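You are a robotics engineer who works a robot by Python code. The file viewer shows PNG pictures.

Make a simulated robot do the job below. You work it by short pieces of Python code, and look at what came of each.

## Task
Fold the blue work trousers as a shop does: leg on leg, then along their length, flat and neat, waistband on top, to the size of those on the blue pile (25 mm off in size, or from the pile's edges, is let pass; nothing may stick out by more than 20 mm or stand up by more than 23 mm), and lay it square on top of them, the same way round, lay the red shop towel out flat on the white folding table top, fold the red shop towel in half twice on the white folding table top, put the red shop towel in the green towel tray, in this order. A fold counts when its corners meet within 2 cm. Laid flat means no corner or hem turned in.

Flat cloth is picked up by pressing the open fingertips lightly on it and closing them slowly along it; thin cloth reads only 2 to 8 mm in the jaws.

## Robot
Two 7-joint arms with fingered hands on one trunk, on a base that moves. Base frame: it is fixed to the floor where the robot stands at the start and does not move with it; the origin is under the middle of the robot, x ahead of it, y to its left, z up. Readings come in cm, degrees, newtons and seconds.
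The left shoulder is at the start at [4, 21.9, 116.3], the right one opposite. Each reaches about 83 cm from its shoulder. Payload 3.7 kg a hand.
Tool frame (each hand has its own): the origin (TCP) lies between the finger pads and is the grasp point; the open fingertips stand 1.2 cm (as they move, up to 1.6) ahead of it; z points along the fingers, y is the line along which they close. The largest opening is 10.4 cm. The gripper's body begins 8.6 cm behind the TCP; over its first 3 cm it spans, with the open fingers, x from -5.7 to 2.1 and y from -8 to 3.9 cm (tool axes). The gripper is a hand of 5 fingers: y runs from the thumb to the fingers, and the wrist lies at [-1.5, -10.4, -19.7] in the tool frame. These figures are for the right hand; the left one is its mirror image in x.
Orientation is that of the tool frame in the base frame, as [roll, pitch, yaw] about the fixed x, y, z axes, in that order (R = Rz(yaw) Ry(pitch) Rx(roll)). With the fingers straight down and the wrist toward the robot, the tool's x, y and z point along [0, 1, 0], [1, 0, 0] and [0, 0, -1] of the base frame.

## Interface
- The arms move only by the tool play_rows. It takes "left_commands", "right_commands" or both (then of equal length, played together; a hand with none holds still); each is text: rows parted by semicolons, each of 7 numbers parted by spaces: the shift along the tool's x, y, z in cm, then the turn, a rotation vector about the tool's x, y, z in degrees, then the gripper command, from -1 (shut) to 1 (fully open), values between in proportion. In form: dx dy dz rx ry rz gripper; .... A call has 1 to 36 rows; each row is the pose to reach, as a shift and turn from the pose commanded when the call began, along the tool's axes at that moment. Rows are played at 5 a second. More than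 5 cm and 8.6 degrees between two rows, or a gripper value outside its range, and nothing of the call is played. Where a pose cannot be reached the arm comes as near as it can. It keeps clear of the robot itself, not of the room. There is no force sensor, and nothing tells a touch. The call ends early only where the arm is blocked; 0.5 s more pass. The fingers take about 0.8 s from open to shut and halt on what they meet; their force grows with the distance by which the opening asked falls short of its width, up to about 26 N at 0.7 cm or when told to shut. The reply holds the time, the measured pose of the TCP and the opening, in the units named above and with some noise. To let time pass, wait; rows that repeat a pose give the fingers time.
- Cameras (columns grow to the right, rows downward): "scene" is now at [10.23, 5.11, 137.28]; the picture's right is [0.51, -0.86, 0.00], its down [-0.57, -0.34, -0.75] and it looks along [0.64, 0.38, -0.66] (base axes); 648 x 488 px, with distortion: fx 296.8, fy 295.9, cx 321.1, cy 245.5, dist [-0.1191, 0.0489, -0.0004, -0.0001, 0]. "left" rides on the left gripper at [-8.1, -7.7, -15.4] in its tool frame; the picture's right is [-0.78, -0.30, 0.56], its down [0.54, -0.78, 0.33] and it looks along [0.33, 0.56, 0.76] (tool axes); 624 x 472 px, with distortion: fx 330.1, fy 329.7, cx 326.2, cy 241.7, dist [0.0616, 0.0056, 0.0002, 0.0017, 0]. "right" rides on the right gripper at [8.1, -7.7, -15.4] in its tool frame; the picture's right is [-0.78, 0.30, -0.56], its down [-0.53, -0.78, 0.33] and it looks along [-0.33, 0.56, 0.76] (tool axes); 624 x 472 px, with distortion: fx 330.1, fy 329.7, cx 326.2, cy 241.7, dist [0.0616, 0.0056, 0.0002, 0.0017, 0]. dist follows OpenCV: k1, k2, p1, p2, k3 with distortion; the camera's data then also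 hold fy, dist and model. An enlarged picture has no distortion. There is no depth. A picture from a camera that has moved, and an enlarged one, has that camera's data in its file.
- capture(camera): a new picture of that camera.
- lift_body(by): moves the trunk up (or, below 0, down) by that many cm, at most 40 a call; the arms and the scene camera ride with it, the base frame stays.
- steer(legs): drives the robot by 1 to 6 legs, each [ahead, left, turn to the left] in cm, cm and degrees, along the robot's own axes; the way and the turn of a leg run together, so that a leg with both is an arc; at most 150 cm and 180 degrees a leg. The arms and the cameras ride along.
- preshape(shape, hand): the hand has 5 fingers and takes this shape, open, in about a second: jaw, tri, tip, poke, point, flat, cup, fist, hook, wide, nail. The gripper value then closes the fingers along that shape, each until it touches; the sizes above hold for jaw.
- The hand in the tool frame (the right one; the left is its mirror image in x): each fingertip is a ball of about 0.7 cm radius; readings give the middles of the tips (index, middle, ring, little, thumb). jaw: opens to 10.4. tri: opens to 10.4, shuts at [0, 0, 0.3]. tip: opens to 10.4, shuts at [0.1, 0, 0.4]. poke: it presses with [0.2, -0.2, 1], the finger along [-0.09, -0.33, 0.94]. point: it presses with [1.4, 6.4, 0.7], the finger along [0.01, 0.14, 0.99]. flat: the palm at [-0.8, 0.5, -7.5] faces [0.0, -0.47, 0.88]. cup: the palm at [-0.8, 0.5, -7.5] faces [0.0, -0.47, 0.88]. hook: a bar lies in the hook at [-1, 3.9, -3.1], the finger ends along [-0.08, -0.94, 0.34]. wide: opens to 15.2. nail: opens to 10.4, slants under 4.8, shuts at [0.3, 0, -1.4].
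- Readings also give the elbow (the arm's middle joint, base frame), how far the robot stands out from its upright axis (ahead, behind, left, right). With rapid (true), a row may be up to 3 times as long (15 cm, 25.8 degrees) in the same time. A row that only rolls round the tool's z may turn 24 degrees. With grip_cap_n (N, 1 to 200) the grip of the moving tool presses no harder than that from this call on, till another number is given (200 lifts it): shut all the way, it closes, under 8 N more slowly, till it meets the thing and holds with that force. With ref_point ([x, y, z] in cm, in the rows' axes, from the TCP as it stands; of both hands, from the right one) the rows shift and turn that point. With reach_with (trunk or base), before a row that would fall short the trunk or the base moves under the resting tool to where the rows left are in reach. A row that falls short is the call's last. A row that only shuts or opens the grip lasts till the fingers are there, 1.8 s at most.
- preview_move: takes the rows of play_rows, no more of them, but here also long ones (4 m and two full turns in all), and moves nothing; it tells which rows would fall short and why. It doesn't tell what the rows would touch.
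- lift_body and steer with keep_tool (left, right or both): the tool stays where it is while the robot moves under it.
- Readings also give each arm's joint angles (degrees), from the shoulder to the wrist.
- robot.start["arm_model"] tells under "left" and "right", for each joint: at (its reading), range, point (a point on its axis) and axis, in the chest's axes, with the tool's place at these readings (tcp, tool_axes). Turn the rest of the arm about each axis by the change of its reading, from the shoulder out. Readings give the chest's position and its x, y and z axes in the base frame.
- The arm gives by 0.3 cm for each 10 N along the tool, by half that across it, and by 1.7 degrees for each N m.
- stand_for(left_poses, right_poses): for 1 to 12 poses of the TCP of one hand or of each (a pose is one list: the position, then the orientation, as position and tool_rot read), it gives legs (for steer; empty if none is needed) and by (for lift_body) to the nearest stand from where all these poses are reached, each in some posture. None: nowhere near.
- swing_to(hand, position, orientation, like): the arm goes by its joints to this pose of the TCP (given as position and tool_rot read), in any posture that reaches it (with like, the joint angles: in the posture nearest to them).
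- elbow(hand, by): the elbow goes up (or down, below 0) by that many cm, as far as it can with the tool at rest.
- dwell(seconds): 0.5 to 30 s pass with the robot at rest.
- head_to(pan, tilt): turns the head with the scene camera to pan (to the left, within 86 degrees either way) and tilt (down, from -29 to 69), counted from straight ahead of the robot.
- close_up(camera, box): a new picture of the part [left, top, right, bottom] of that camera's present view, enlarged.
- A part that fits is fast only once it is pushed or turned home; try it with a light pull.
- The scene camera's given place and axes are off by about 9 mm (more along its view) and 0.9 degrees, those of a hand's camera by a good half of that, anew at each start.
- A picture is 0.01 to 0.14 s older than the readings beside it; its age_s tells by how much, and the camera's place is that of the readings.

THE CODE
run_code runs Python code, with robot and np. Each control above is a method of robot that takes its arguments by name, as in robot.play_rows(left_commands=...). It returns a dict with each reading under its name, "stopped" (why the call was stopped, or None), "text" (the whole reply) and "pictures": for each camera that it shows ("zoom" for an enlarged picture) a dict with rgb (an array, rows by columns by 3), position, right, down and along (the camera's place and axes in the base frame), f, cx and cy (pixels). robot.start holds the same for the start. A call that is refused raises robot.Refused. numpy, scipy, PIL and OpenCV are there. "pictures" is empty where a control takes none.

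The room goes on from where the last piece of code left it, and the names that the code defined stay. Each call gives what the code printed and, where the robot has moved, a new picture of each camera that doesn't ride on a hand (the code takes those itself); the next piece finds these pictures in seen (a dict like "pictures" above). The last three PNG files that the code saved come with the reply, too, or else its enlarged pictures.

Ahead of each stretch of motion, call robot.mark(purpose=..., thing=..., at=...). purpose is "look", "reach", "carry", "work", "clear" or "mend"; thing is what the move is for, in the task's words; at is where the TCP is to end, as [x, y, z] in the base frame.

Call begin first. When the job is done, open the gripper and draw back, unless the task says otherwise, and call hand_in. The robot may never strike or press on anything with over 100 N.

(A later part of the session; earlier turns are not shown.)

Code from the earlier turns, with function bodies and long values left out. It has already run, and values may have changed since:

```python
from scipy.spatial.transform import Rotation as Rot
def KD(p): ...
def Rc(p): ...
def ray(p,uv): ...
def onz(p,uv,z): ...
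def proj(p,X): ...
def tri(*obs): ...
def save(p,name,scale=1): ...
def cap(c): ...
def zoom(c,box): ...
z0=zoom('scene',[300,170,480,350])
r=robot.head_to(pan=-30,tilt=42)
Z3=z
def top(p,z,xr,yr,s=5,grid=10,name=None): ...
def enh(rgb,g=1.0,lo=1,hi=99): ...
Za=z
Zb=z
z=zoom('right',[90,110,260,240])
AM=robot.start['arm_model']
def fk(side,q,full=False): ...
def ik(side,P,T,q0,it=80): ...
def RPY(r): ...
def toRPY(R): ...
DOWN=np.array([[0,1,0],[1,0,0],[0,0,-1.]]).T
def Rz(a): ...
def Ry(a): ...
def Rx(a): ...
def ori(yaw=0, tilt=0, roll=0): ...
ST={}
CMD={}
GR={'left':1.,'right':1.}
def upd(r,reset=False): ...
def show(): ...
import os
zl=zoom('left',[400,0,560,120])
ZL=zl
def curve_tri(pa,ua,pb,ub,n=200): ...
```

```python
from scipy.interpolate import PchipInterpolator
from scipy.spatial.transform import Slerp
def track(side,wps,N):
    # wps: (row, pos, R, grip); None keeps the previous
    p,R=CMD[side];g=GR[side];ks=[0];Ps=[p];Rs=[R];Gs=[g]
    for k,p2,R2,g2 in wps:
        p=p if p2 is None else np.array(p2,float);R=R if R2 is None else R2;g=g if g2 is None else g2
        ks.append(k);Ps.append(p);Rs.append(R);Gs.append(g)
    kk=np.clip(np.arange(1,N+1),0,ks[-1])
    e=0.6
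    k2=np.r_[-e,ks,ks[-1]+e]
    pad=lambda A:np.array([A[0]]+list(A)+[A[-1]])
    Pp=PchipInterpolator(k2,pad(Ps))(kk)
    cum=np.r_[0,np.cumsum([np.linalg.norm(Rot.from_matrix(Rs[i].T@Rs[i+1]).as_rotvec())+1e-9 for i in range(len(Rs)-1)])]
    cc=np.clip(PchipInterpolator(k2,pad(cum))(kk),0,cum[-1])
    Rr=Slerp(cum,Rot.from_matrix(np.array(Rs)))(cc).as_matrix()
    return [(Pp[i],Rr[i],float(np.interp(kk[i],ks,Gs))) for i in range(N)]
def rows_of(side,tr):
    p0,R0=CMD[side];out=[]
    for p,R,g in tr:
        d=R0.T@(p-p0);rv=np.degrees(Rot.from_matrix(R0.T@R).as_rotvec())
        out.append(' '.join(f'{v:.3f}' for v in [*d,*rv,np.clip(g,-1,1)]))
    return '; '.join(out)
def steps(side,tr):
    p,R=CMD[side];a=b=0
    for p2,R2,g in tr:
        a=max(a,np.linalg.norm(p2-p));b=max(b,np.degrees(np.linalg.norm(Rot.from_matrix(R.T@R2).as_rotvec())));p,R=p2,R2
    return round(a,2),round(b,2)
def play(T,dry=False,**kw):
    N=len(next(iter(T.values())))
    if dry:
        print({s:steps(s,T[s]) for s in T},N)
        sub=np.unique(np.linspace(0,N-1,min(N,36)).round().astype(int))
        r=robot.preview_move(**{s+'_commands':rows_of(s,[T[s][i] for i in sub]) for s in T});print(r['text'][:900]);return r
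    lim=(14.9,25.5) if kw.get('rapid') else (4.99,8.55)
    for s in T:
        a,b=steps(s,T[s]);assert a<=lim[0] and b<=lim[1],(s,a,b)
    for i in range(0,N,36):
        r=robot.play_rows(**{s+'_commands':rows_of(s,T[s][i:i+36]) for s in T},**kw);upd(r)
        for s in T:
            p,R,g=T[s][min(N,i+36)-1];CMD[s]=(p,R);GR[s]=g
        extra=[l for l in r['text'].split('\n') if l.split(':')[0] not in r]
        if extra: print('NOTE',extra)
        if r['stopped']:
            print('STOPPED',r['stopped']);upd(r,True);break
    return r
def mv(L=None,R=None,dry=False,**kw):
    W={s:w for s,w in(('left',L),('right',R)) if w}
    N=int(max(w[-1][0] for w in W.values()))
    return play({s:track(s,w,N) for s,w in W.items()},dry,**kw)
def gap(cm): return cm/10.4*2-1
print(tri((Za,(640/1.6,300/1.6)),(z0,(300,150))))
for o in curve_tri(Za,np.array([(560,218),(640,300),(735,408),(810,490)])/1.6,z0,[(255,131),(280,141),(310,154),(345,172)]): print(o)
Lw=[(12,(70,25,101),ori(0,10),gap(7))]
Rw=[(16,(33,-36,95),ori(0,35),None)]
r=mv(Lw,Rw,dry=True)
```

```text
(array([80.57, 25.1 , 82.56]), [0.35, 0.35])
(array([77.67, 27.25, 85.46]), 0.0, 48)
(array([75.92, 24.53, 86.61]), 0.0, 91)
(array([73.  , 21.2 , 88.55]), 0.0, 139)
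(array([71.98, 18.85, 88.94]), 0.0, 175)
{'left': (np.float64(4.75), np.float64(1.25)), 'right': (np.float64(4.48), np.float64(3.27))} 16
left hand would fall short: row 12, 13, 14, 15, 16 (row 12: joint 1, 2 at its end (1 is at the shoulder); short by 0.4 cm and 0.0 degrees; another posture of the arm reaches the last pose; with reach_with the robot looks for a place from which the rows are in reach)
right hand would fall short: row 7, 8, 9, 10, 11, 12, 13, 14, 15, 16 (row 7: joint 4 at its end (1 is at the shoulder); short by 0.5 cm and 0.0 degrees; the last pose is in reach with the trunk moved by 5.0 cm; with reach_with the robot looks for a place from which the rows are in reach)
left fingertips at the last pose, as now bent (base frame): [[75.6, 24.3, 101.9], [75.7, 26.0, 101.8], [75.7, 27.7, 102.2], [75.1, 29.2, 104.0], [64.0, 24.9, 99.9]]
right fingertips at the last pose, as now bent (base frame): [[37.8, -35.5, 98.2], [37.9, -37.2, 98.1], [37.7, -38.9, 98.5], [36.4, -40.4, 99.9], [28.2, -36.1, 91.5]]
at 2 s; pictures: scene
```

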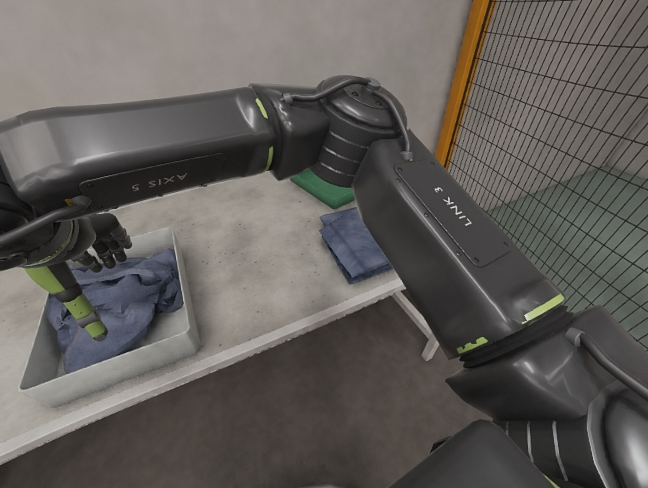

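```python
def chestT():
    return np.array(ST['chest position'],float),np.array(ST['chest axes'],float).T
def sols(side,P,T,n=40,seed=0,chest=None):
    c,C=chest or chestT();Pl=C.T@(np.array(P,float)-c);Tl=C.T@T
    rg=np.array(AM[side]['range']);rng=np.random.default_rng(seed);out=[]
    sg=1 if side=='left' else -1
    for i in range(n):
        q0=np.array([rng.uniform(-20,110),rng.uniform(0,85),sg*rng.uniform(-40,100),rng.uniform(30,130),sg*rng.uniform(30,140),-sg*rng.uniform(10,100),sg*rng.uniform(-90,90)])
        q,e=ik(side,Pl,Tl,q0)
        if e<.1:
            m=np.min(np.minimum(q-rg[:,0],rg[:,1]-q));el=C@fk(side,q,True)[2][3]+c
            out.append((round(m,1),q.round(0),el.round(0)))
    return sorted(out,key=lambda o:o[2][2])
for P_,T_ in[((70,25,101),ori(0,10)),((73,24.5,86.5),ori(0,10))]:
    print(P_)
    for o in sols('left',P_,T_,14): print(o)
print('right')
for P_,T_ in[((38,-42,92),ori(0,25))]:
    for o in sols('right',P_,T_,14): print(o)
r=mv([(4,(48,40,105),ori(0,8),None),(13,(70,25,101),ori(0,15),gap(7))],[(8,(50,-18,105),ori(0,10),None),(17,(38,-42,92),ori(0,25),None)],dry=True)
```

```text
(70, 25, 101)
(np.float64(31.8), array([ 60.,   9.,  -4.,  69.,  10., -81.,   1.]), array([ 32.,  27., 102.]))
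(np.float64(21.0), array([ 60.,  -2.,  13.,  69.,  -5., -81., -11.]), array([ 32.,  21., 102.]))
(np.float64(31.6), array([ 60.,   9.,  -4.,  69.,   9., -81.,   1.]), array([ 32.,  26., 102.]))
(np.float64(29.5), array([ 59.,   6.,  -1.,  69.,   7., -81.,  -2.]), array([ 32.,  25., 102.]))
(np.float64(35.5), array([ 60.,  14., -13.,  69.,  17., -80.,   7.]), array([ 32.,  29., 103.]))
(np.float64(39.2), array([ 64.,  23., -28.,  69.,  28., -76.,  16.]), array([ 31.,  33., 105.]))
(np.float64(7.5), array([ 67., -15.,  37.,  69., -24., -77., -27.]), array([ 33.,  15., 106.]))
(np.float64(5.4), array([ 68., -18.,  42.,  69., -28., -76., -30.]), array([ 33.,  14., 106.]))
(np.float64(43.1), array([ 68.,  28., -40.,  69.,  37., -72.,  22.]), array([ 31.,  36., 107.]))
(np.float64(42.6), array([ 67.,  28., -39.,  69.,  36., -72.,  21.]), array([ 31.,  35., 107.]))
(np.float64(44.9), array([ 70.,  30., -45.,  69.,  40., -70.,  25.]), array([ 31.,  37., 108.]))
(np.float64(53.2), array([ 80.,  36., -68.,  69.,  52., -62.,  33.]), array([ 30.,  39., 113.]))
(np.float64(2.3), array([ 119.,   26., -145.,   69.,   96.,  -26.,   47.]), array([ 30.,  35., 129.]))
(np.float64(2.3), array([119., -15., 145.,  69.,  88.,  29., 118.]), array([ 32.,  15., 130.]))
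(73, 24.5, 86.5)
(np.float64(22.6), array([ 54.,  -0.,  11.,  51.,  -2., -57., -10.]), array([31., 22., 99.]))
(np.float64(23.9), array([ 53.,   1.,   8.,  51.,  -0., -57.,  -8.]), array([31., 23., 99.]))
(np.float64(30.5), array([ 53.,   8.,  -7.,  51.,  10., -57.,   0.]), array([30., 26., 99.]))
(np.float64(18.9), array([ 55.,  -4.,  20.,  51.,  -8., -57., -15.]), array([ 31.,  20., 100.]))
(np.float64(34.8), array([ 54.,  12., -16.,  51.,  16., -55.,   6.]), array([ 30.,  28., 100.]))
(np.float64(16.4), array([ 56.,  -7.,  26.,  51., -12., -56., -18.]), array([ 31.,  19., 100.]))
(np.float64(12.4), array([ 58., -11.,  37.,  51., -19., -55., -24.]), array([ 31.,  17., 101.]))
(np.float64(38.8), array([ 56.,  16., -26.,  51.,  23., -54.,  11.]), array([ 30.,  30., 101.]))
(np.float64(39.1), array([ 56.,  16., -27.,  51.,  23., -54.,  12.]), array([ 30.,  30., 101.]))
(np.float64(38.9), array([ 56.,  16., -27.,  51.,  23., -54.,  11.]), array([ 30.,  30., 101.]))
(np.float64(9.3), array([ 61., -14.,  46.,  51., -25., -53., -29.]), array([ 32.,  16., 102.]))
(np.float64(45.0), array([ 61.,  22., -45.,  51.,  34., -50.,  21.]), array([ 31.,  32., 103.]))
(np.float64(48.6), array([ 70.,  27., -71.,  51.,  48., -43.,  32.]), array([ 31.,  35., 107.]))
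(np.float64(2.4), array([ 97., -10., 145.,  51.,  98.,  21., 112.]), array([ 35.,  17., 119.]))
right
(np.float64(13.2), array([  -3.,   11.,   49.,  131., -132.,   82.,  154.]), array([  4., -30.,  86.]))
(np.float64(5.2), array([  32.,  -10.,   72.,  131., -153.,  110.,  120.]), array([ 21., -19.,  90.]))
(np.float64(2.0), array([ -19.,   27.,   42.,  131., -128.,   64.,  170.]), array([ -4., -37.,  90.]))
(np.float64(2.1), array([ -19.,   27.,   42.,  131., -128.,   64.,  170.]), array([ -4., -37.,  90.]))
(np.float64(2.0), array([ -19.,   27.,   42.,  131., -128.,   64.,  170.]), array([ -4., -37.,  90.]))
(np.float64(9.4), array([ 130.,  126., -138.,  131., -136.,   35., -157.]), array([ -9., -48., 104.]))
(np.float64(11.1), array([ 125.,  123., -136.,  131., -139.,   32., -151.]), array([ -9., -49., 106.]))
(np.float64(2.0), array([  98.,  113., -121.,  131., -162.,   23., -118.]), array([ -7., -52., 114.]))
(np.float64(2.0), array([  98.,  113., -121.,  131., -162.,   23., -118.]), array([ -7., -52., 114.]))
(np.float64(2.0), array([  98.,  113., -121.,  131., -162.,   23., -118.]), array([ -7., -52., 114.]))
(np.float64(13.2), array([ 67., 109., -98., 131.,  -8., -22.,  94.]), array([ -4., -53., 119.]))
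(np.float64(13.2), array([ 41., 109., -78., 131., -25., -25., 117.]), array([ -1., -53., 123.]))
(np.float64(13.2), array([ 30., 110., -70., 131., 150.,  26., -55.]), array([ -0., -52., 125.]))
(np.float64(13.2), array([ -2., 118., -49., 131., 134.,  37., -31.]), array([  6., -51., 130.]))
{'left': (np.float64(4.11), np.float64(2.71)), 'right': (np.float64(4.7), np.float64(2.22))} 17
every row is in reach
left fingertips at the last pose, as now bent (base frame): [[75.5, 24.3, 102.4], [75.6, 26.0, 102.3], [75.6, 27.7, 102.7], [74.8, 29.2, 104.5], [64.2, 24.9, 99.4]]
right fingertips at the last pose, as now bent (base frame): [[43.2, -41.5, 94.2], [43.4, -43.2, 94.2], [43.2, -44.9, 94.6], [42.2, -46.4, 96.2], [32.6, -42.1, 89.4]]
at 2 s; pictures: scene
```

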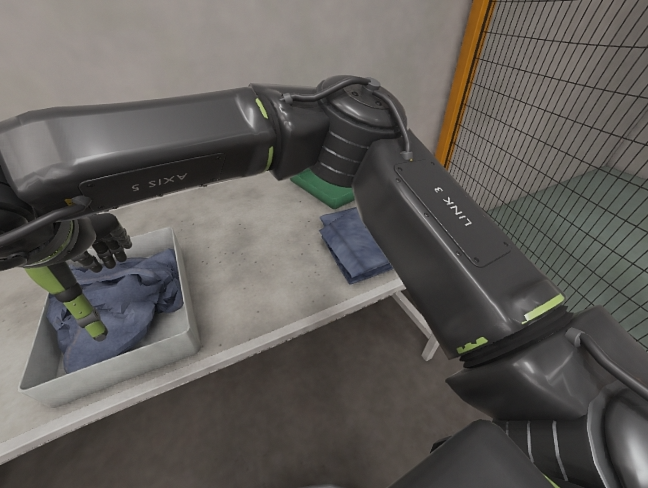

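```python
robot.mark(purpose='reach',thing='blue work trousers',at=[73,24.5,87])
r=mv([(4,(48,40,105),ori(0,8),None),(13,(70,25,101),ori(0,15),gap(7))],[(8,(50,-18,105),ori(0,10),None),(17,(38,-42,92),ori(0,25),None)]);show()
P2=cap('scene');L2=cap('left');R2=cap('right')
Zp=zoom('scene',[280,150,440,300]);save(Zp,'z1.png',1.6);save(L2,'l.png',1.5);save(R2,'r.png',1.5)
```

```text
left [69.91, 24.87, 101.21] [165.0, -0.3, 90.2] gap 6.94 q [-64.4, 146.6, 46.6, 75.4, 71.3, -30.8, 62.3] elb [29.06, 38.21, 126.66] cmd [ 70.  25. 101.]
right [37.76, -42.21, 92.04] [155.1, 0.0, 89.7] gap 10.37 q [92.6, 113.1, -116.5, 131.3, -164.5, 22.3, -114.4] elb [-6.68, -51.73, 114.93] cmd [ 38. -42.  92.]
t 6.2 base [0.19, 0.19, 0.3] chest [0.19, -0.07, 116.19] stopped None
at 6 s; pictures: scene, z1.png, l.png, r.png
```

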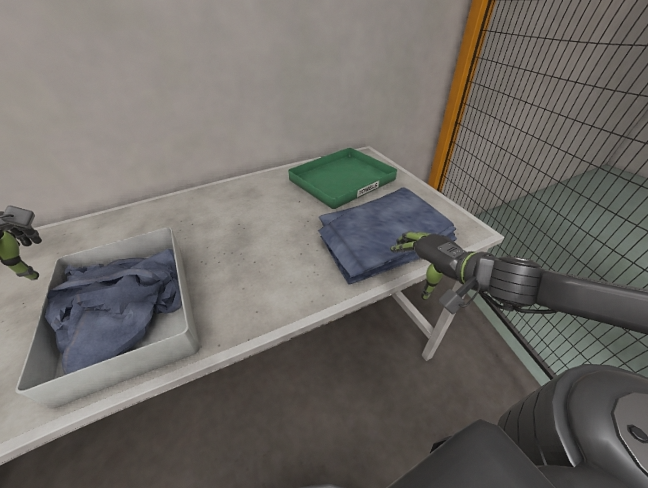

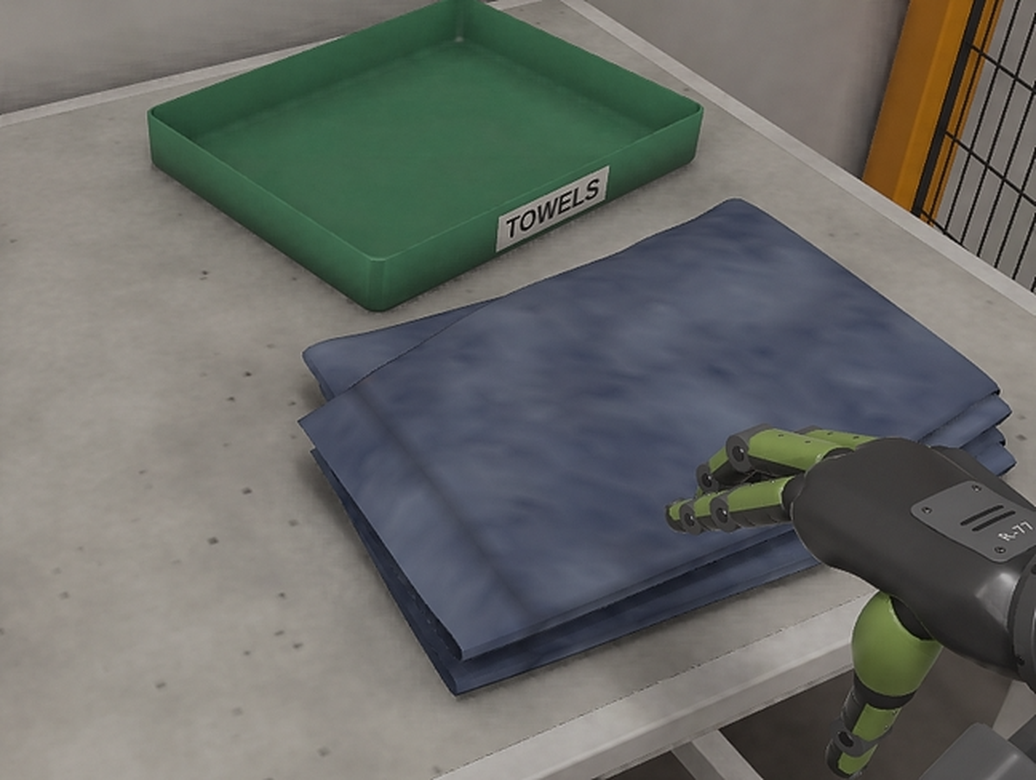

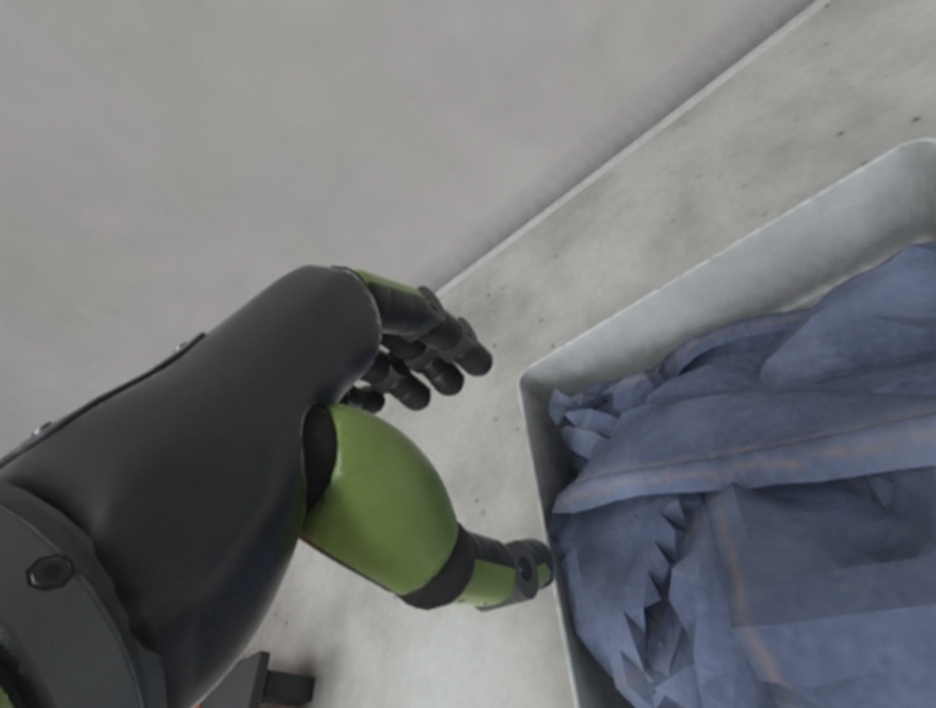

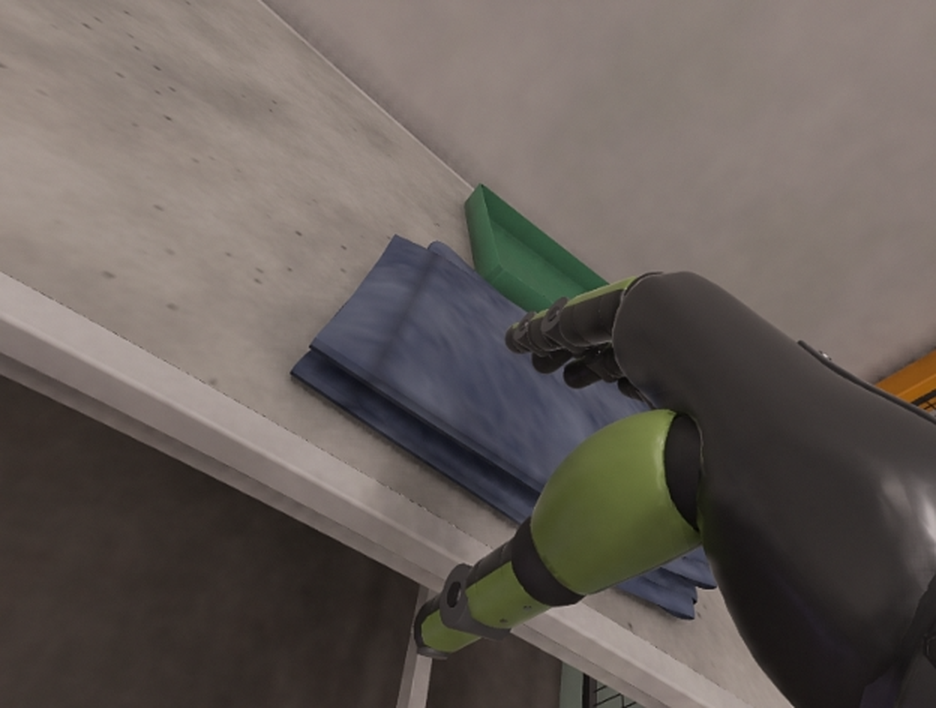

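```python
s=1.6;h=1.5
Zr=zoom('right',[170,130,350,290]);save(Zr,'z2.png',1.6)
print('waist far',tri((Zp,(299/s,421/s)),(R2,(395/h,235/h))))
print('waist near',tri((Zp,(462/s,659/s)),(R2,(310/h,346/h))))
print('bottom near',tri((Zp,(455/s,695/s)),(R2,(291/h,374/h))))
print('under far',tri((Zp,(303/s,353/s)),(R2,(433/h,242/h))))
print('tray NL top',tri((Zp,(377/s,260/s)),(R2,(503/h,266/h))))
print('tray FL top',tri((Zp,(148/s,110/s)),(R2,(481/h,184/h))))
print('speck',tri((Zp,(213/s,540/s)),(R2,(259/h,281/h))), tri((Zp,(247/s,491/s)),(R2,(290/h,269/h))))
a=top(P2,79,(35,125),(-100,5),8,grid=5,name='t.png')
a=top(Zp,82,(40,85),(-85,-30),16,grid=5,name='t2.png')
```

```text
waist far (array([ 66.51, -36.34,  84.69]), [0.11, 0.11])
waist near (array([ 48.39, -35.07,  83.49]), [0.08, 0.08])
bottom near (array([ 48.75, -35.14,  80.51]), [0.12, 0.12])
under far (array([ 72.72, -40.1 ,  83.94]), [0.17, 0.17])
tray NL top (array([ 78.3 , -48.73,  84.56]), [0.11, 0.11])
tray FL top (array([103.74, -44.5 ,  84.36]), [0.42, 0.42])
speck (array([ 66.07, -30.15,  75.68]), [2.44, 2.44]) (array([ 65.36, -31.94,  79.08]), [2.55, 2.55])
at 6 s; pictures: z2.png, t.png, t2.png
```

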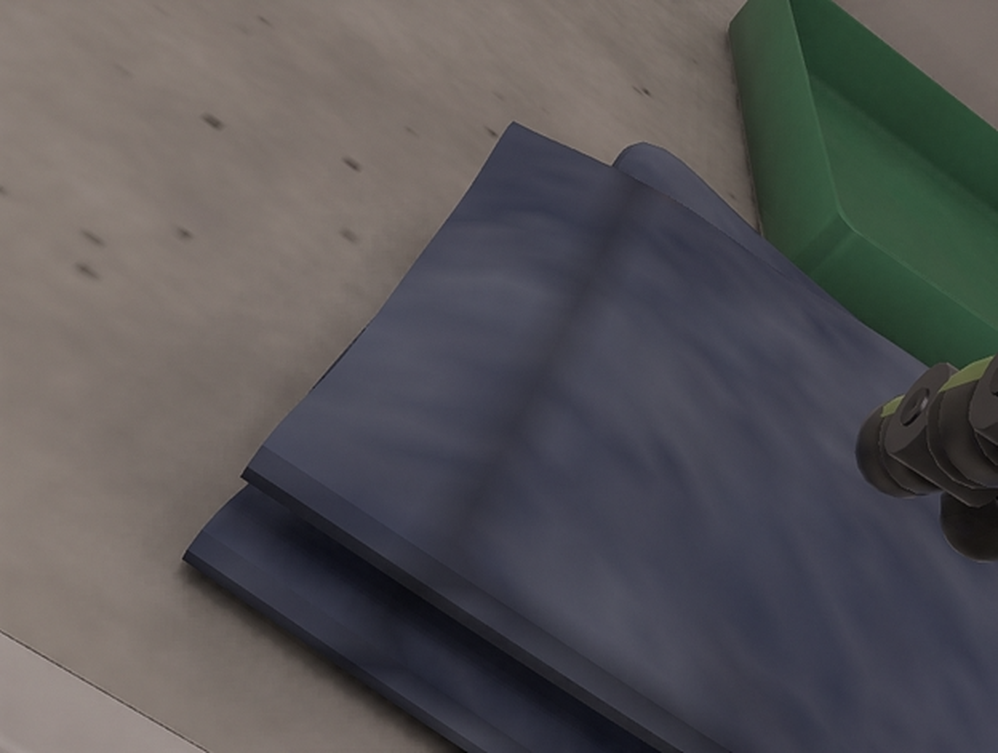

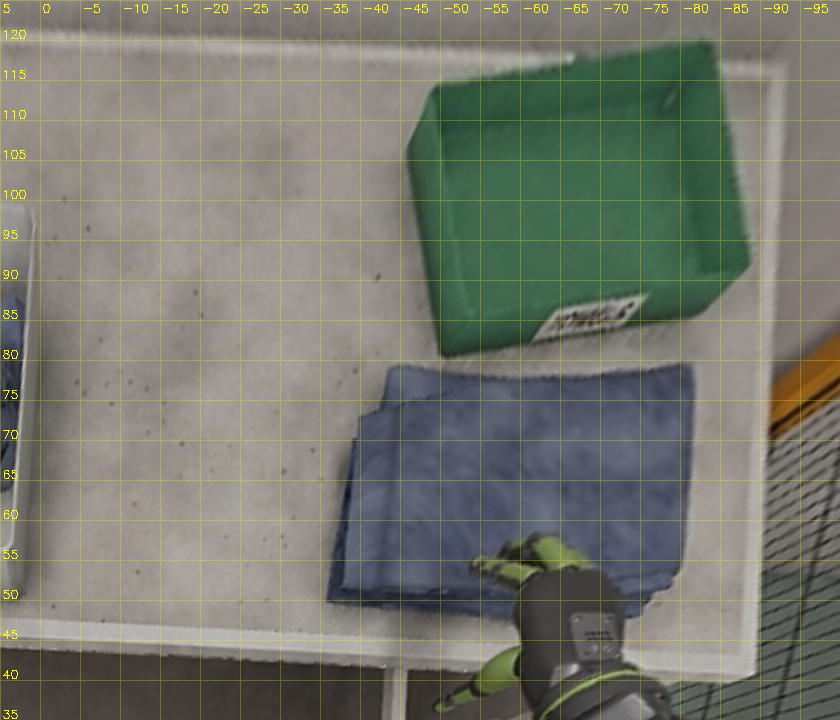

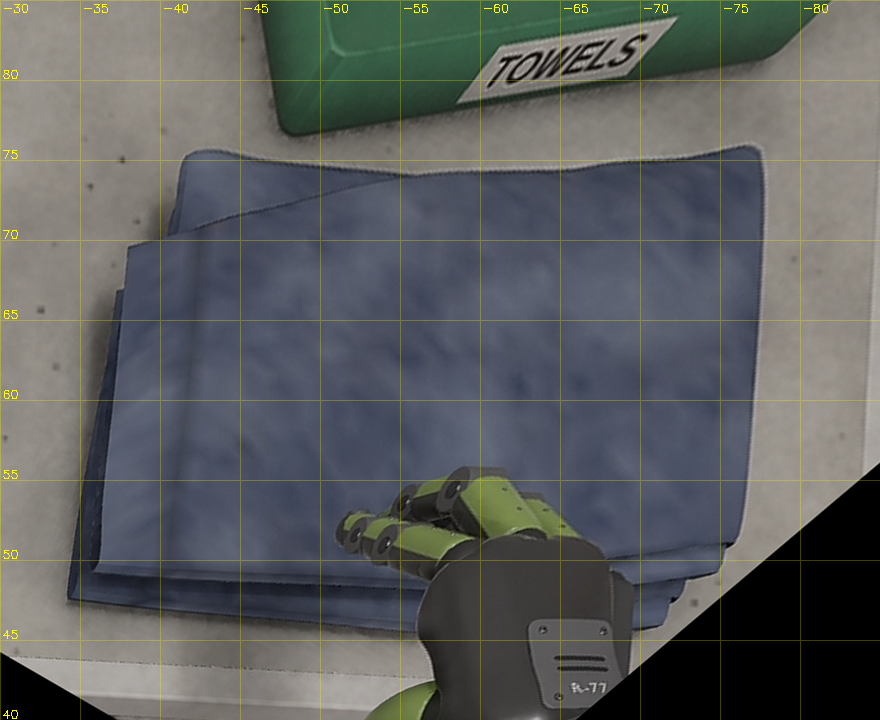

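```python
print('seam end',tri((Za,(470/1.6,157/1.6)),(Z3,(240/1.5,228/1.5)),(z0,(252,129)),(L2,(553/h,513/h))))
for o in curve_tri(Za,np.array([(560,218),(640,300),(735,408),(810,490),(900,580)])/1.6,L2,np.array([(560,508),(610,490),(700,472),(800,455),(930,432)])/h): print(o)
for o in curve_tri(ZL,np.array([(205,410),(330,318),(460,258),(600,175),(730,100)])/1.6,L2,np.array([(560,508),(610,490),(700,472),(800,455),(930,432)])/h): print(o)
z=zoom('left',[350,220,560,380]);save(enh(z['rgb'],.7),'z1.png',1.6)
r=mv([(6,(73,24.5,87),ori(0,10),gap(7))],dry=True)
```

```text
seam end (array([73.53, 28.49, 89.21]), [0.16, 0.12, 0.3, 0.42])
(array([73.38, 26.22, 89.43]), 0.01, 31)
(array([72.91, 23.96, 89.43]), 0.02, 60)
(array([72.09, 21.12, 89.42]), 0.02, 89)
(array([71.27, 18.8 , 89.63]), 0.01, 115)
(array([70.11, 16.14, 90.28]), 0.01, 148)
(array([73.3 , 26.88, 89.71]), 0.01, 19)
(array([72.47, 23.98, 90.27]), 0.02, 57)
(array([71.96, 21.26, 89.73]), 0.01, 87)
(array([71.03, 18.51, 89.94]), 0.01, 118)
(array([70.17, 16.19, 90.17]), 0.01, 147)
{'left': (np.float64(3.45), np.float64(1.2))} 6
left hand would fall short: row 2, 3, 4, 5, 6 (row 2: joint 1, 2 at its end (1 is at the shoulder); short by 2.4 cm and 1.0 degrees; another posture of the arm reaches the last pose; with reach_with the robot looks for a place from which the rows are in reach)
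left fingertips at the last pose, as now bent (base frame): [[77.0, 23.9, 87.5], [77.0, 25.6, 87.5], [77.0, 27.2, 87.9], [77.0, 28.7, 89.2], [68.7, 24.5, 86.1]]
at 6 s; pictures: scene, z1.png
```

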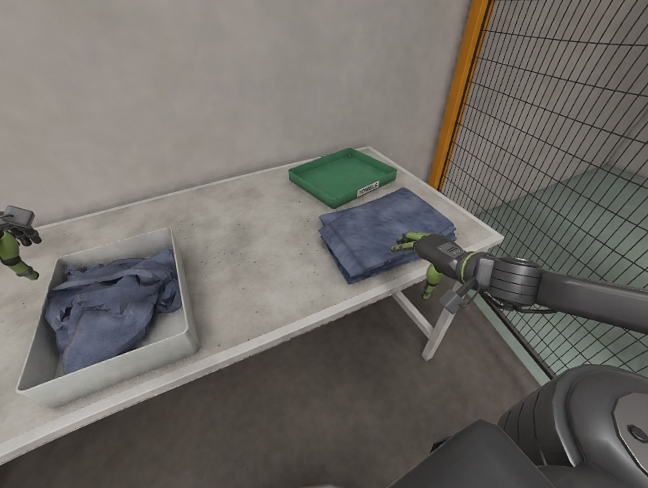

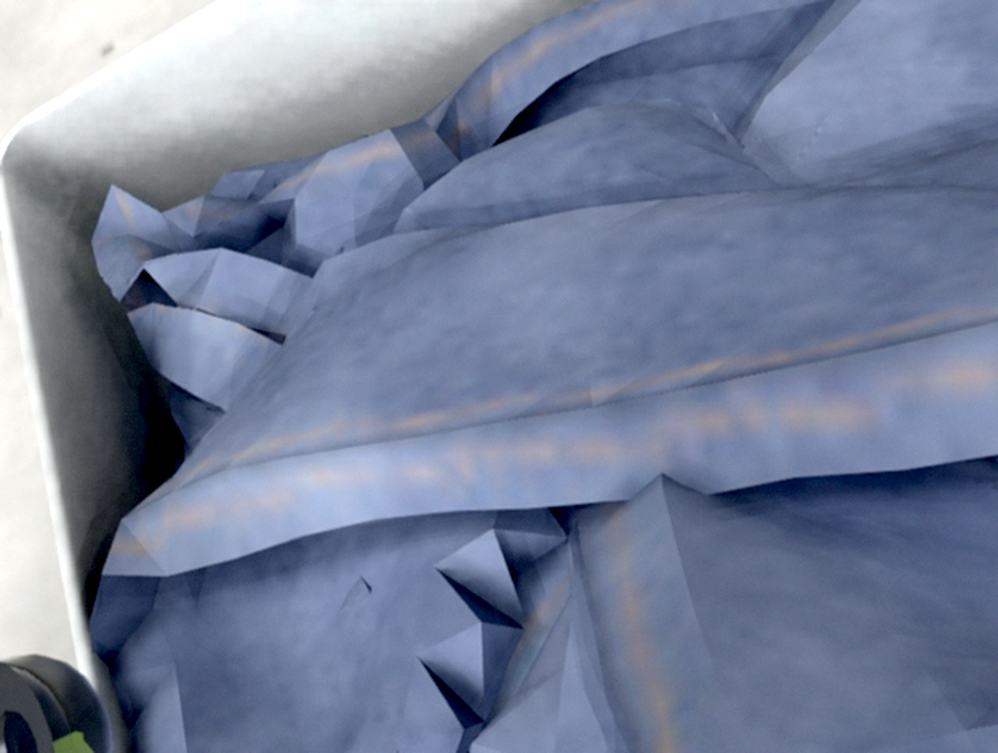

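```python
def swing(side,p,R,like):
    r=robot.swing_to(hand=side,position=[float(v) for v in p],orientation=[float(v) for v in toRPY(R)],like=[float(v) for v in like]);upd(r)
    CMD[side]=(np.array(p,float),R)
    if r['stopped']: print('STOPPED',r['stopped']);upd(r,True)
    return r
try:
    r=swing('left',(72,23,98),ori(-12,8),[72,28,-55,60,45,-60,30]);print(r['text'][:300]);show()
except robot.Refused as e: print(e)
```

```text
it found no way there; nothing moved
at 6 s; pictures: scene
```

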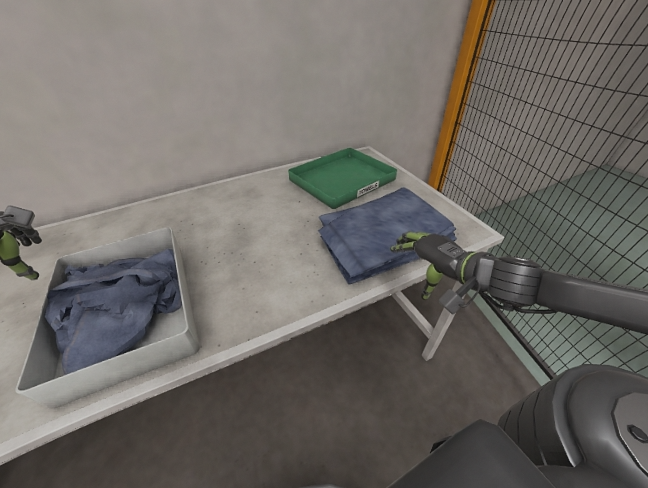

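```python
def swing_dev(side,q1):
    c,C=chestT();q0=np.array(ST[side+'_joint angles'],float)
    Ps=np.array([C@fk(side,q0+(q1-q0)*t)[0]+c for t in np.linspace(0,1,30)])
    a,b=Ps[0],Ps[-1];d=b-a;t=np.clip((Ps-a)@d/max(d@d,1e-6),0,1)
    return np.linalg.norm(Ps-a-t[:,None]*d,axis=1).max().round(1),(min(a[2],b[2])-Ps[:,2].min()).round(1)
for P_ in[(66,35,101),(62,45,102),(58,52,102)]:
    print(P_)
    for o in sols('left',P_,ori(0,10),30):
        if o[0]>15 and o[2][1]>38: print(o,swing_dev('left',o[1]))
```

```text
(66, 35, 101)
(np.float64(36.9), array([ 56.,  33., -18.,  76.,  36., -78.,   7.]), array([ 27.,  39., 103.])) (np.float64(45.0), np.float64(8.1))
(np.float64(39.4), array([ 58.,  37., -24.,  76.,  40., -76.,  10.]), array([ 27.,  40., 104.])) (np.float64(43.9), np.float64(7.8))
(np.float64(39.4), array([ 58.,  37., -24.,  76.,  40., -76.,  10.]), array([ 27.,  40., 104.])) (np.float64(43.9), np.float64(7.8))
(np.float64(39.4), array([ 58.,  37., -24.,  76.,  40., -76.,  10.]), array([ 27.,  40., 104.])) (np.float64(43.9), np.float64(7.8))
(np.float64(40.7), array([ 59.,  39., -27.,  76.,  42., -74.,  11.]), array([ 27.,  41., 105.])) (np.float64(43.4), np.float64(7.6))
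(np.float64(42.2), array([ 60.,  40., -30.,  76.,  44., -73.,  13.]), array([ 26.,  41., 106.])) (np.float64(43.7), np.float64(7.6))
(np.float64(44.6), array([ 63.,  43., -36.,  76.,  47., -70.,  16.]), array([ 26.,  42., 107.])) (np.float64(43.2), np.float64(7.6))
(np.float64(44.1), array([ 62.,  42., -35.,  76.,  46., -71.,  15.]), array([ 26.,  42., 107.])) (np.float64(43.6), np.float64(7.6))
(np.float64(44.1), array([ 62.,  42., -35.,  76.,  46., -71.,  15.]), array([ 26.,  42., 107.])) (np.float64(43.6), np.float64(7.6))
(np.float64(48.6), array([ 67.,  47., -46.,  76.,  52., -66.,  19.]), array([ 26.,  44., 109.])) (np.float64(42.8), np.float64(7.3))
(np.float64(49.6), array([ 68.,  47., -48.,  76.,  53., -65.,  20.]), array([ 25.,  44., 109.])) (np.float64(43.4), np.float64(7.5))
(np.float64(54.0), array([ 74.,  50., -60.,  76.,  58., -61.,  23.]), array([ 25.,  45., 112.])) (np.float64(43.5), np.float64(7.4))
(62, 45, 102)
(np.float64(30.5), array([ 52.,  35.,   3.,  75.,  35., -84., -11.]), array([ 26.,  40., 102.])) (np.float64(36.0), np.float64(4.3))
(np.float64(28.9), array([ 52.,  32.,   7.,  75.,  31., -86., -14.]), array([ 26.,  39., 102.])) (np.float64(36.8), np.float64(4.8))
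(np.float64(32.1), array([ 52.,  37.,  -0.,  75.,  37., -83.,  -9.]), array([ 25.,  41., 102.])) (np.float64(35.5), np.float64(4.3))
(np.float64(34.4), array([ 52.,  41.,  -5.,  75.,  42., -81.,  -6.]), array([ 24.,  42., 103.])) (np.float64(34.4), np.float64(4.0))
(np.float64(34.4), array([ 52.,  41.,  -5.,  75.,  42., -81.,  -6.]), array([ 24.,  42., 103.])) (np.float64(34.4), np.float64(4.0))
(np.float64(37.5), array([ 53.,  45., -11.,  75.,  46., -78.,  -3.]), array([ 23.,  44., 104.])) (np.float64(33.4), np.float64(3.5))
(np.float64(38.9), array([ 54.,  46., -14.,  75.,  48., -76.,  -2.]), array([ 23.,  44., 105.])) (np.float64(33.8), np.float64(3.4))
(np.float64(40.7), array([ 54.,  49., -18.,  75.,  51., -74.,   0.]), array([ 23.,  45., 105.])) (np.float64(32.9), np.float64(3.6))
(np.float64(39.7), array([ 54.,  47., -16.,  75.,  50., -75.,  -1.]), array([ 23.,  45., 105.])) (np.float64(33.8), np.float64(3.7))
(np.float64(41.4), array([ 55.,  49., -19.,  75.,  52., -74.,   1.]), array([ 22.,  45., 106.])) (np.float64(33.3), np.float64(3.3))
(np.float64(42.9), array([ 56.,  51., -22.,  75.,  54., -72.,   2.]), array([ 22.,  46., 106.])) (np.float64(32.7), np.float64(2.9))
(np.float64(45.2), array([ 58.,  53., -27.,  75.,  57., -70.,   3.]), array([ 22.,  46., 107.])) (np.float64(32.8), np.float64(2.9))
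(np.float64(45.9), array([ 58.,  54., -29.,  75.,  58., -69.,   4.]), array([ 21.,  47., 108.])) (np.float64(32.7), np.float64(3.3))
(np.float64(48.4), array([ 61.,  56., -35.,  75.,  61., -67.,   6.]), array([ 21.,  47., 109.])) (np.float64(32.9), np.float64(3.3))
(np.float64(50.4), array([ 63.,  58., -40.,  75.,  63., -65.,   7.]), array([ 21.,  48., 110.])) (np.float64(32.7), np.float64(3.5))
(np.float64(54.9), array([ 69.,  61., -51.,  75.,  68., -60.,   9.]), array([ 20.,  49., 112.])) (np.float64(33.1), np.float64(3.5))
(np.float64(15.8), array([-50., 126.,  30.,  75., 113., -26.,   9.]), array([ 20.,  47., 127.])) (np.float64(0.9), np.float64(0.0))
(58, 52, 102)
(np.float64(25.7), array([ 51.,  36.,  18.,  73.,  33., -89., -24.]), array([ 25.,  41., 102.])) (np.float64(31.3), np.float64(1.6))
(np.float64(25.2), array([ 51.,  35.,  19.,  73.,  32., -90., -25.]), array([ 25.,  40., 102.])) (np.float64(31.8), np.float64(2.1))
(np.float64(27.7), array([ 50.,  39.,  14.,  73.,  37., -87., -21.]), array([ 24.,  42., 102.])) (np.float64(30.2), np.float64(1.3))
(np.float64(29.3), array([ 49.,  41.,  11.,  73.,  40., -86., -19.]), array([ 23.,  43., 102.])) (np.float64(29.8), np.float64(1.7))
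(np.float64(25.6), array([ 51.,  36.,  18.,  73.,  32., -89., -24.]), array([ 25.,  41., 102.])) (np.float64(31.2), np.float64(1.6))
(np.float64(30.9), array([ 48.,  43.,   8.,  73.,  43., -84., -17.]), array([ 22.,  44., 103.])) (np.float64(29.4), np.float64(2.0))
(np.float64(31.6), array([ 48.,  44.,   6.,  73.,  44., -83., -16.]), array([ 22.,  44., 103.])) (np.float64(29.2), np.float64(2.0))
(np.float64(36.0), array([ 48.,  50.,  -1.,  73.,  51., -79., -12.]), array([ 21.,  46., 104.])) (np.float64(27.2), np.float64(1.0))
(np.float64(37.0), array([ 48.,  51.,  -3.,  73.,  53., -78., -12.]), array([ 20.,  46., 104.])) (np.float64(27.2), np.float64(1.2))
(np.float64(35.8), array([ 48.,  50.,  -1.,  73.,  51., -79., -13.]), array([ 21.,  46., 104.])) (np.float64(27.2), np.float64(1.0))
(np.float64(37.2), array([ 48.,  51.,  -3.,  73.,  53., -78., -11.]), array([ 20.,  46., 105.])) (np.float64(27.2), np.float64(1.2))
(np.float64(40.1), array([ 49.,  55.,  -8.,  73.,  57., -75.,  -9.]), array([ 19.,  47., 106.])) (np.float64(25.9), np.float64(0.2))
(np.float64(43.9), array([ 50.,  59., -16.,  73.,  62., -71.,  -7.]), array([ 18.,  48., 107.])) (np.float64(25.6), np.float64(0.9))
(np.float64(43.6), array([ 50.,  58., -15.,  73.,  62., -71.,  -7.]), array([ 18.,  48., 107.])) (np.float64(26.1), np.float64(0.8))
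(np.float64(44.8), array([ 51.,  59., -17.,  73.,  63., -70.,  -7.]), array([ 18.,  49., 107.])) (np.float64(25.9), np.float64(0.5))
(np.float64(46.1), array([ 51.,  61., -20.,  73.,  65., -69.,  -6.]), array([ 18.,  49., 108.])) (np.float64(25.5), np.float64(1.0))
(np.float64(49.5), array([ 54.,  64., -28.,  73.,  69., -66.,  -4.]), array([ 17.,  50., 109.])) (np.float64(25.6), np.float64(1.3))
(np.float64(51.6), array([ 57.,  66., -33.,  73.,  71., -63.,  -3.]), array([ 17.,  50., 110.])) (np.float64(25.3), np.float64(0.6))
(np.float64(55.9), array([ 64.,  69., -45.,  73.,  76., -59.,  -2.]), array([ 16.,  51., 112.])) (np.float64(25.9), np.float64(0.7))
(np.float64(20.3), array([-46., 116.,  28.,  73., 120., -30.,  -8.]), array([ 16.,  50., 125.])) (np.float64(2.3), np.float64(0.0))
(np.float64(20.7), array([-45., 116.,  28.,  73., 120., -30.,  -8.]), array([ 16.,  50., 126.])) (np.float64(2.3), np.float64(0.0))
at 6 s; pictures: none, as the robot has not moved
```

```python
robot.mark(purpose='mend',thing='left arm posture, for the blue work trousers',at=[62,38,100])
r=mv([(10,(48,48,103),ori(0,10),None)]);show()
for P_ in[(72,23,98),(66,30,99),(60,38,100)]:
    print(P_)
    for o in sols('left',P_,ori(-8,10),14):
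        if o[0]>15 and o[2][1]>33: print(o,swing_dev('left',o[1]))
```

```text
left [47.65, 48.05, 103.08] [169.7, -0.1, 90.0] gap 6.94 q [-23.2, 87.4, 33.5, 103.5, 79.0, -54.6, 14.7] elb [5.31, 53.9, 115.42] cmd [ 48.  48. 103.]
right [37.65, -42.1, 92.12] [155.1, 0.1, 89.7] gap 10.37 q [92.6, 113.1, -116.5, 131.2, -164.5, 22.3, -114.4] elb [-6.68, -51.73, 114.93] cmd [ 38. -42.  92.]
t 9.3 base [0.19, 0.19, 0.3] chest [0.12, -0.03, 116.22] stopped None
(72, 23, 98)
(np.float64(49.1), array([ 69.,  26., -44.,  60.,  44., -63.,  13.]), array([ 32.,  34., 107.])) (np.float64(14.2), np.float64(9.6))
(np.float64(54.8), array([ 78.,  32., -67.,  60.,  58., -54.,  20.]), array([ 31.,  37., 112.])) (np.float64(13.5), np.float64(9.6))
(66, 30, 99)
(np.float64(34.5), array([ 53.,  24.,  -9.,  78.,  31., -80.,  -3.]), array([ 28.,  34., 100.])) (np.float64(11.0), np.float64(6.9))
(np.float64(41.6), array([ 56.,  34., -26.,  78.,  42., -73.,   7.]), array([ 27.,  39., 103.])) (np.float64(10.3), np.float64(6.1))
(np.float64(42.8), array([ 57.,  36., -28.,  78.,  44., -72.,   8.]), array([ 27.,  39., 104.])) (np.float64(9.9), np.float64(6.0))
(np.float64(43.5), array([ 58.,  37., -30.,  78.,  45., -72.,   9.]), array([ 27.,  40., 104.])) (np.float64(9.8), np.float64(6.1))
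(np.float64(46.5), array([ 60.,  40., -37.,  78.,  49., -68.,  12.]), array([ 27.,  41., 105.])) (np.float64(9.6), np.float64(5.6))
(np.float64(46.7), array([ 61.,  40., -37.,  78.,  49., -68.,  12.]), array([ 27.,  41., 105.])) (np.float64(9.4), np.float64(6.1))
(np.float64(56.2), array([ 72.,  47., -59.,  78.,  59., -59.,  19.]), array([ 26.,  44., 110.])) (np.float64(8.7), np.float64(6.0))
(60, 38, 100)
(np.float64(22.5), array([ 46.,  23.,  12.,  87.,  29., -92., -17.]), array([26., 35., 98.])) (np.float64(8.9), np.float64(4.0))
(np.float64(24.6), array([ 45.,  27.,   8.,  87.,  33., -90., -14.]), array([25., 36., 98.])) (np.float64(8.5), np.float64(3.8))
(np.float64(23.2), array([ 46.,  25.,  10.,  87.,  30., -92., -16.]), array([26., 35., 98.])) (np.float64(8.8), np.float64(4.0))
(np.float64(31.7), array([ 45.,  38.,  -4.,  87.,  44., -83.,  -5.]), array([ 23.,  41., 100.])) (np.float64(7.3), np.float64(3.6))
(np.float64(37.6), array([ 46.,  45., -14.,  87.,  51., -77.,   1.]), array([ 22.,  44., 102.])) (np.float64(6.8), np.float64(3.0))
(np.float64(41.7), array([ 48.,  49., -20.,  87.,  55., -73.,   4.]), array([ 21.,  45., 104.])) (np.float64(6.3), np.float64(2.9))
(np.float64(41.2), array([ 48.,  49., -20.,  87.,  54., -74.,   4.]), array([ 21.,  45., 104.])) (np.float64(6.5), np.float64(2.9))
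(np.float64(45.0), array([ 51.,  53., -26.,  87.,  58., -70.,   6.]), array([ 20.,  46., 105.])) (np.float64(5.8), np.float64(3.0))
(np.float64(48.2), array([ 54.,  56., -33.,  87.,  61., -67.,   8.]), array([ 20.,  47., 107.])) (np.float64(5.6), np.float64(2.8))
(np.float64(55.6), array([ 63.,  62., -50.,  87.,  67., -59.,  12.]), array([ 19.,  49., 110.])) (np.float64(5.1), np.float64(2.4))
at 9 s; pictures: scene
```

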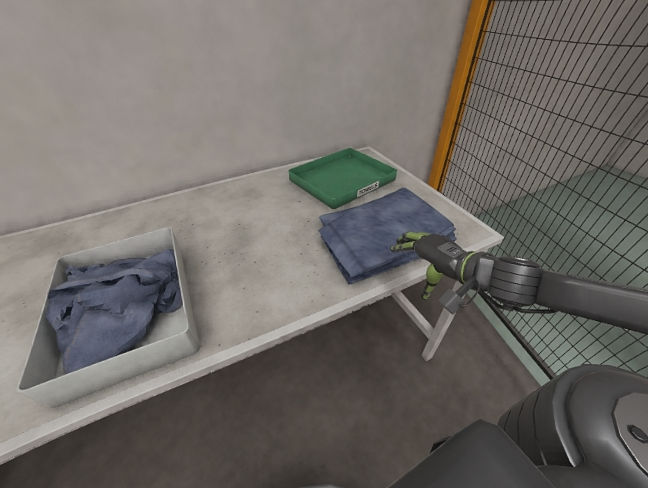

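```python
robot.mark(purpose='reach',thing='blue work trousers',at=[72.5,23,87.5])
r=swing('left',(61,37,102),ori(-6,10),[56,56,-35,87,61,-65,8]);show()
r=mv([(5,(71,24.5,97),ori(-12,8),gap(7)),(10,(72.6,23,87.8),ori(-12,5),gap(6.5))]);show()
L3=cap('left');save(L3,'l.png',1.5)
```

```text
left [60.97, 36.92, 101.98] [170.0, -0.2, 83.9] gap 6.94 q [58.2, 53.2, -33.8, 86.7, 57.6, -70.8, 11.9] elb [21.63, 46.58, 106.94] cmd [ 61.  37. 102.]
right [37.86, -42.18, 92.24] [155.1, 0.1, 89.7] gap 10.37 q [92.6, 113.1, -116.3, 131.3, -163.9, 22.4, -114.9] elb [-6.66, -51.69, 114.69] cmd [ 38. -42.  92.]
t 13.5 base [0.19, 0.19, 0.3] chest [0.08, 0.08, 116.03] stopped None
left [72.49, 22.91, 87.76] [174.9, 0.1, 78.1] gap 5.16 q [65.1, 21.1, -45.2, 45.7, 48.2, -53.9, 1.5] elb [31.96, 32.0, 104.77] cmd [72.6 23.  87.8]
right [37.85, -42.25, 92.12] [155.1, 0.1, 89.7] gap 10.37 q [92.5, 113.2, -116.0, 131.4, -163.8, 22.4, -115.1] elb [-6.66, -51.69, 114.69] cmd [ 38. -42.  92.]
t 16.7 base [0.19, 0.19, 0.3] chest [0.17, -0.11, 116.15] stopped None
at 17 s; pictures: scene, l.png
```

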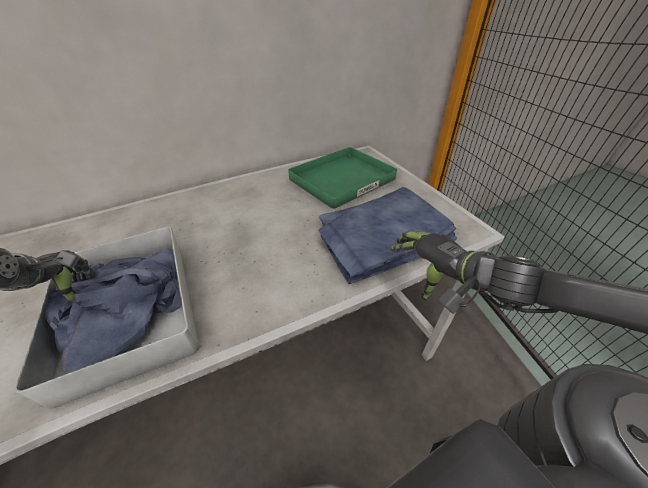

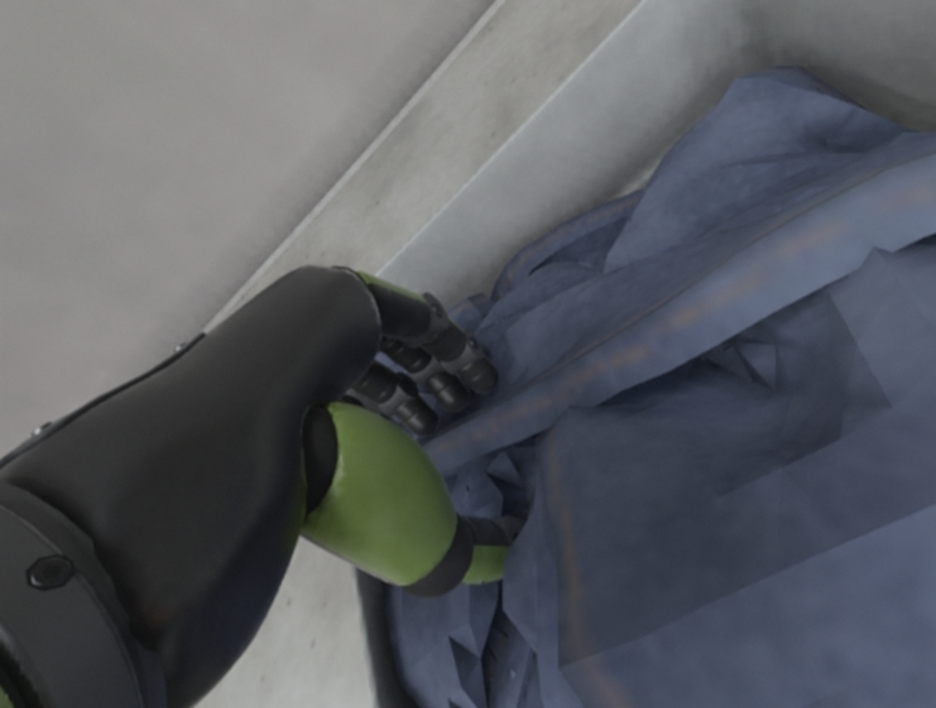

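```python
print(ST['left_fingertips'])
r=mv([(5,None,None,-1),(7,None,None,-1)]);show();print(ST['left_fingertips'])
robot.mark(purpose='carry',thing='blue work trousers',at=[62,20,125])
r=mv([(14,(66,20,118),ori(-5,30),-1)]);show();print(ST['left_fingertips'])
L3=cap('left');save(L3,'l.png',1.5)
r=upd(robot.head_to(pan=10,tilt=25))
```

```text
[[-0.64, 3.3, 0.52], [1.11, 3.4, 0.36], [2.77, 2.76, -0.02], [4.19, 3.08, -1.25], [-0.04, -3.25, 0.32]]
left [72.47, 22.91, 87.74] [174.9, 0.1, 78.1] gap 1.16 q [65.1, 21.2, -45.2, 45.8, 48.3, -53.9, 1.4] elb [31.98, 32.19, 104.71] cmd [72.6 23.  87.8]
right [37.85, -42.26, 92.12] [155.1, 0.0, 89.7] gap 10.37 q [92.5, 113.3, -116.0, 131.4, -163.8, 22.4, -115.1] elb [-6.66, -51.69, 114.69] cmd [ 38. -42.  92.]
t 18.8 base [0.19, 0.19, 0.3] chest [0.18, -0.12, 116.15] stopped None
[[-0.63, 1.32, 0.46], [1.05, 1.18, 0.29], [2.7, 0.98, 0.15], [4.37, 1.05, -1.21], [-0.23, -0.07, -0.2]]
left [66.0, 19.96, 117.95] [150.3, 0.0, 84.8] gap 0.23 q [74.8, 33.0, -38.7, 91.9, 35.3, -75.9, 30.7] elb [30.6, 38.13, 110.79] cmd [ 66.  20. 118.]
right [37.87, -42.25, 92.1] [155.1, 0.0, 89.7] gap 10.37 q [93.2, 113.1, -117.2, 131.1, -164.7, 22.3, -114.5] elb [-6.78, -51.79, 114.92] cmd [ 38. -42.  92.]
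t 22.1 base [0.19, 0.19, 0.3] chest [0.19, -0.12, 116.3] stopped None
[[-1.19, 0.93, 0.4], [1.24, 1.09, 0.49], [2.75, 0.39, -0.02], [4.33, 0.45, -1.11], [-0.08, -0.11, -0.04]]
at 24 s; pictures: scene, l.png
```

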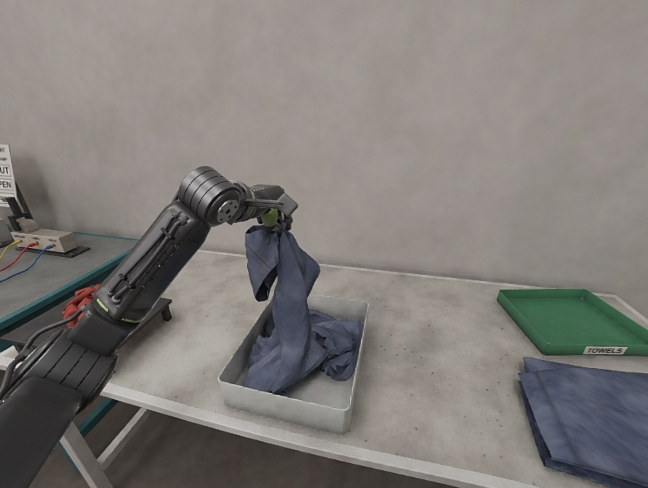

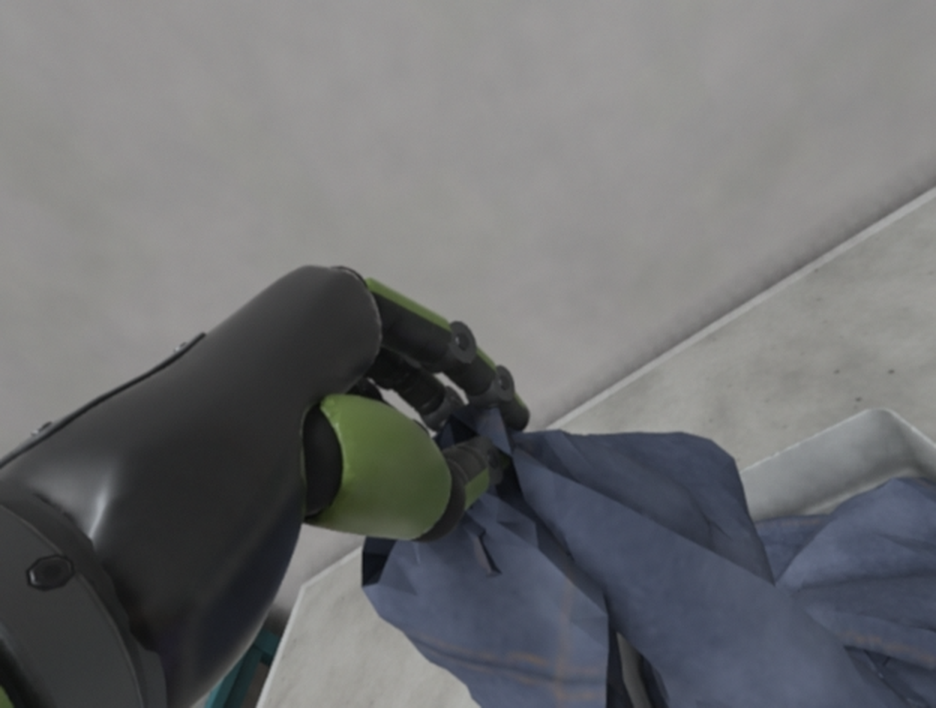

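```python
z=zoom('scene',[215,200,365,330]);save(enh(z['rgb'],.7),'z1.png',1.6)
z=zoom('scene',[220,290,380,420]);save(enh(z['rgb'],.7),'z2.png',1.6)
z=zoom('left',[220,270,480,472]);save(enh(z['rgb'],.7),'z3.png',1.6)
```

```text
at 24 s; pictures: z1.png, z2.png, z3.png
```

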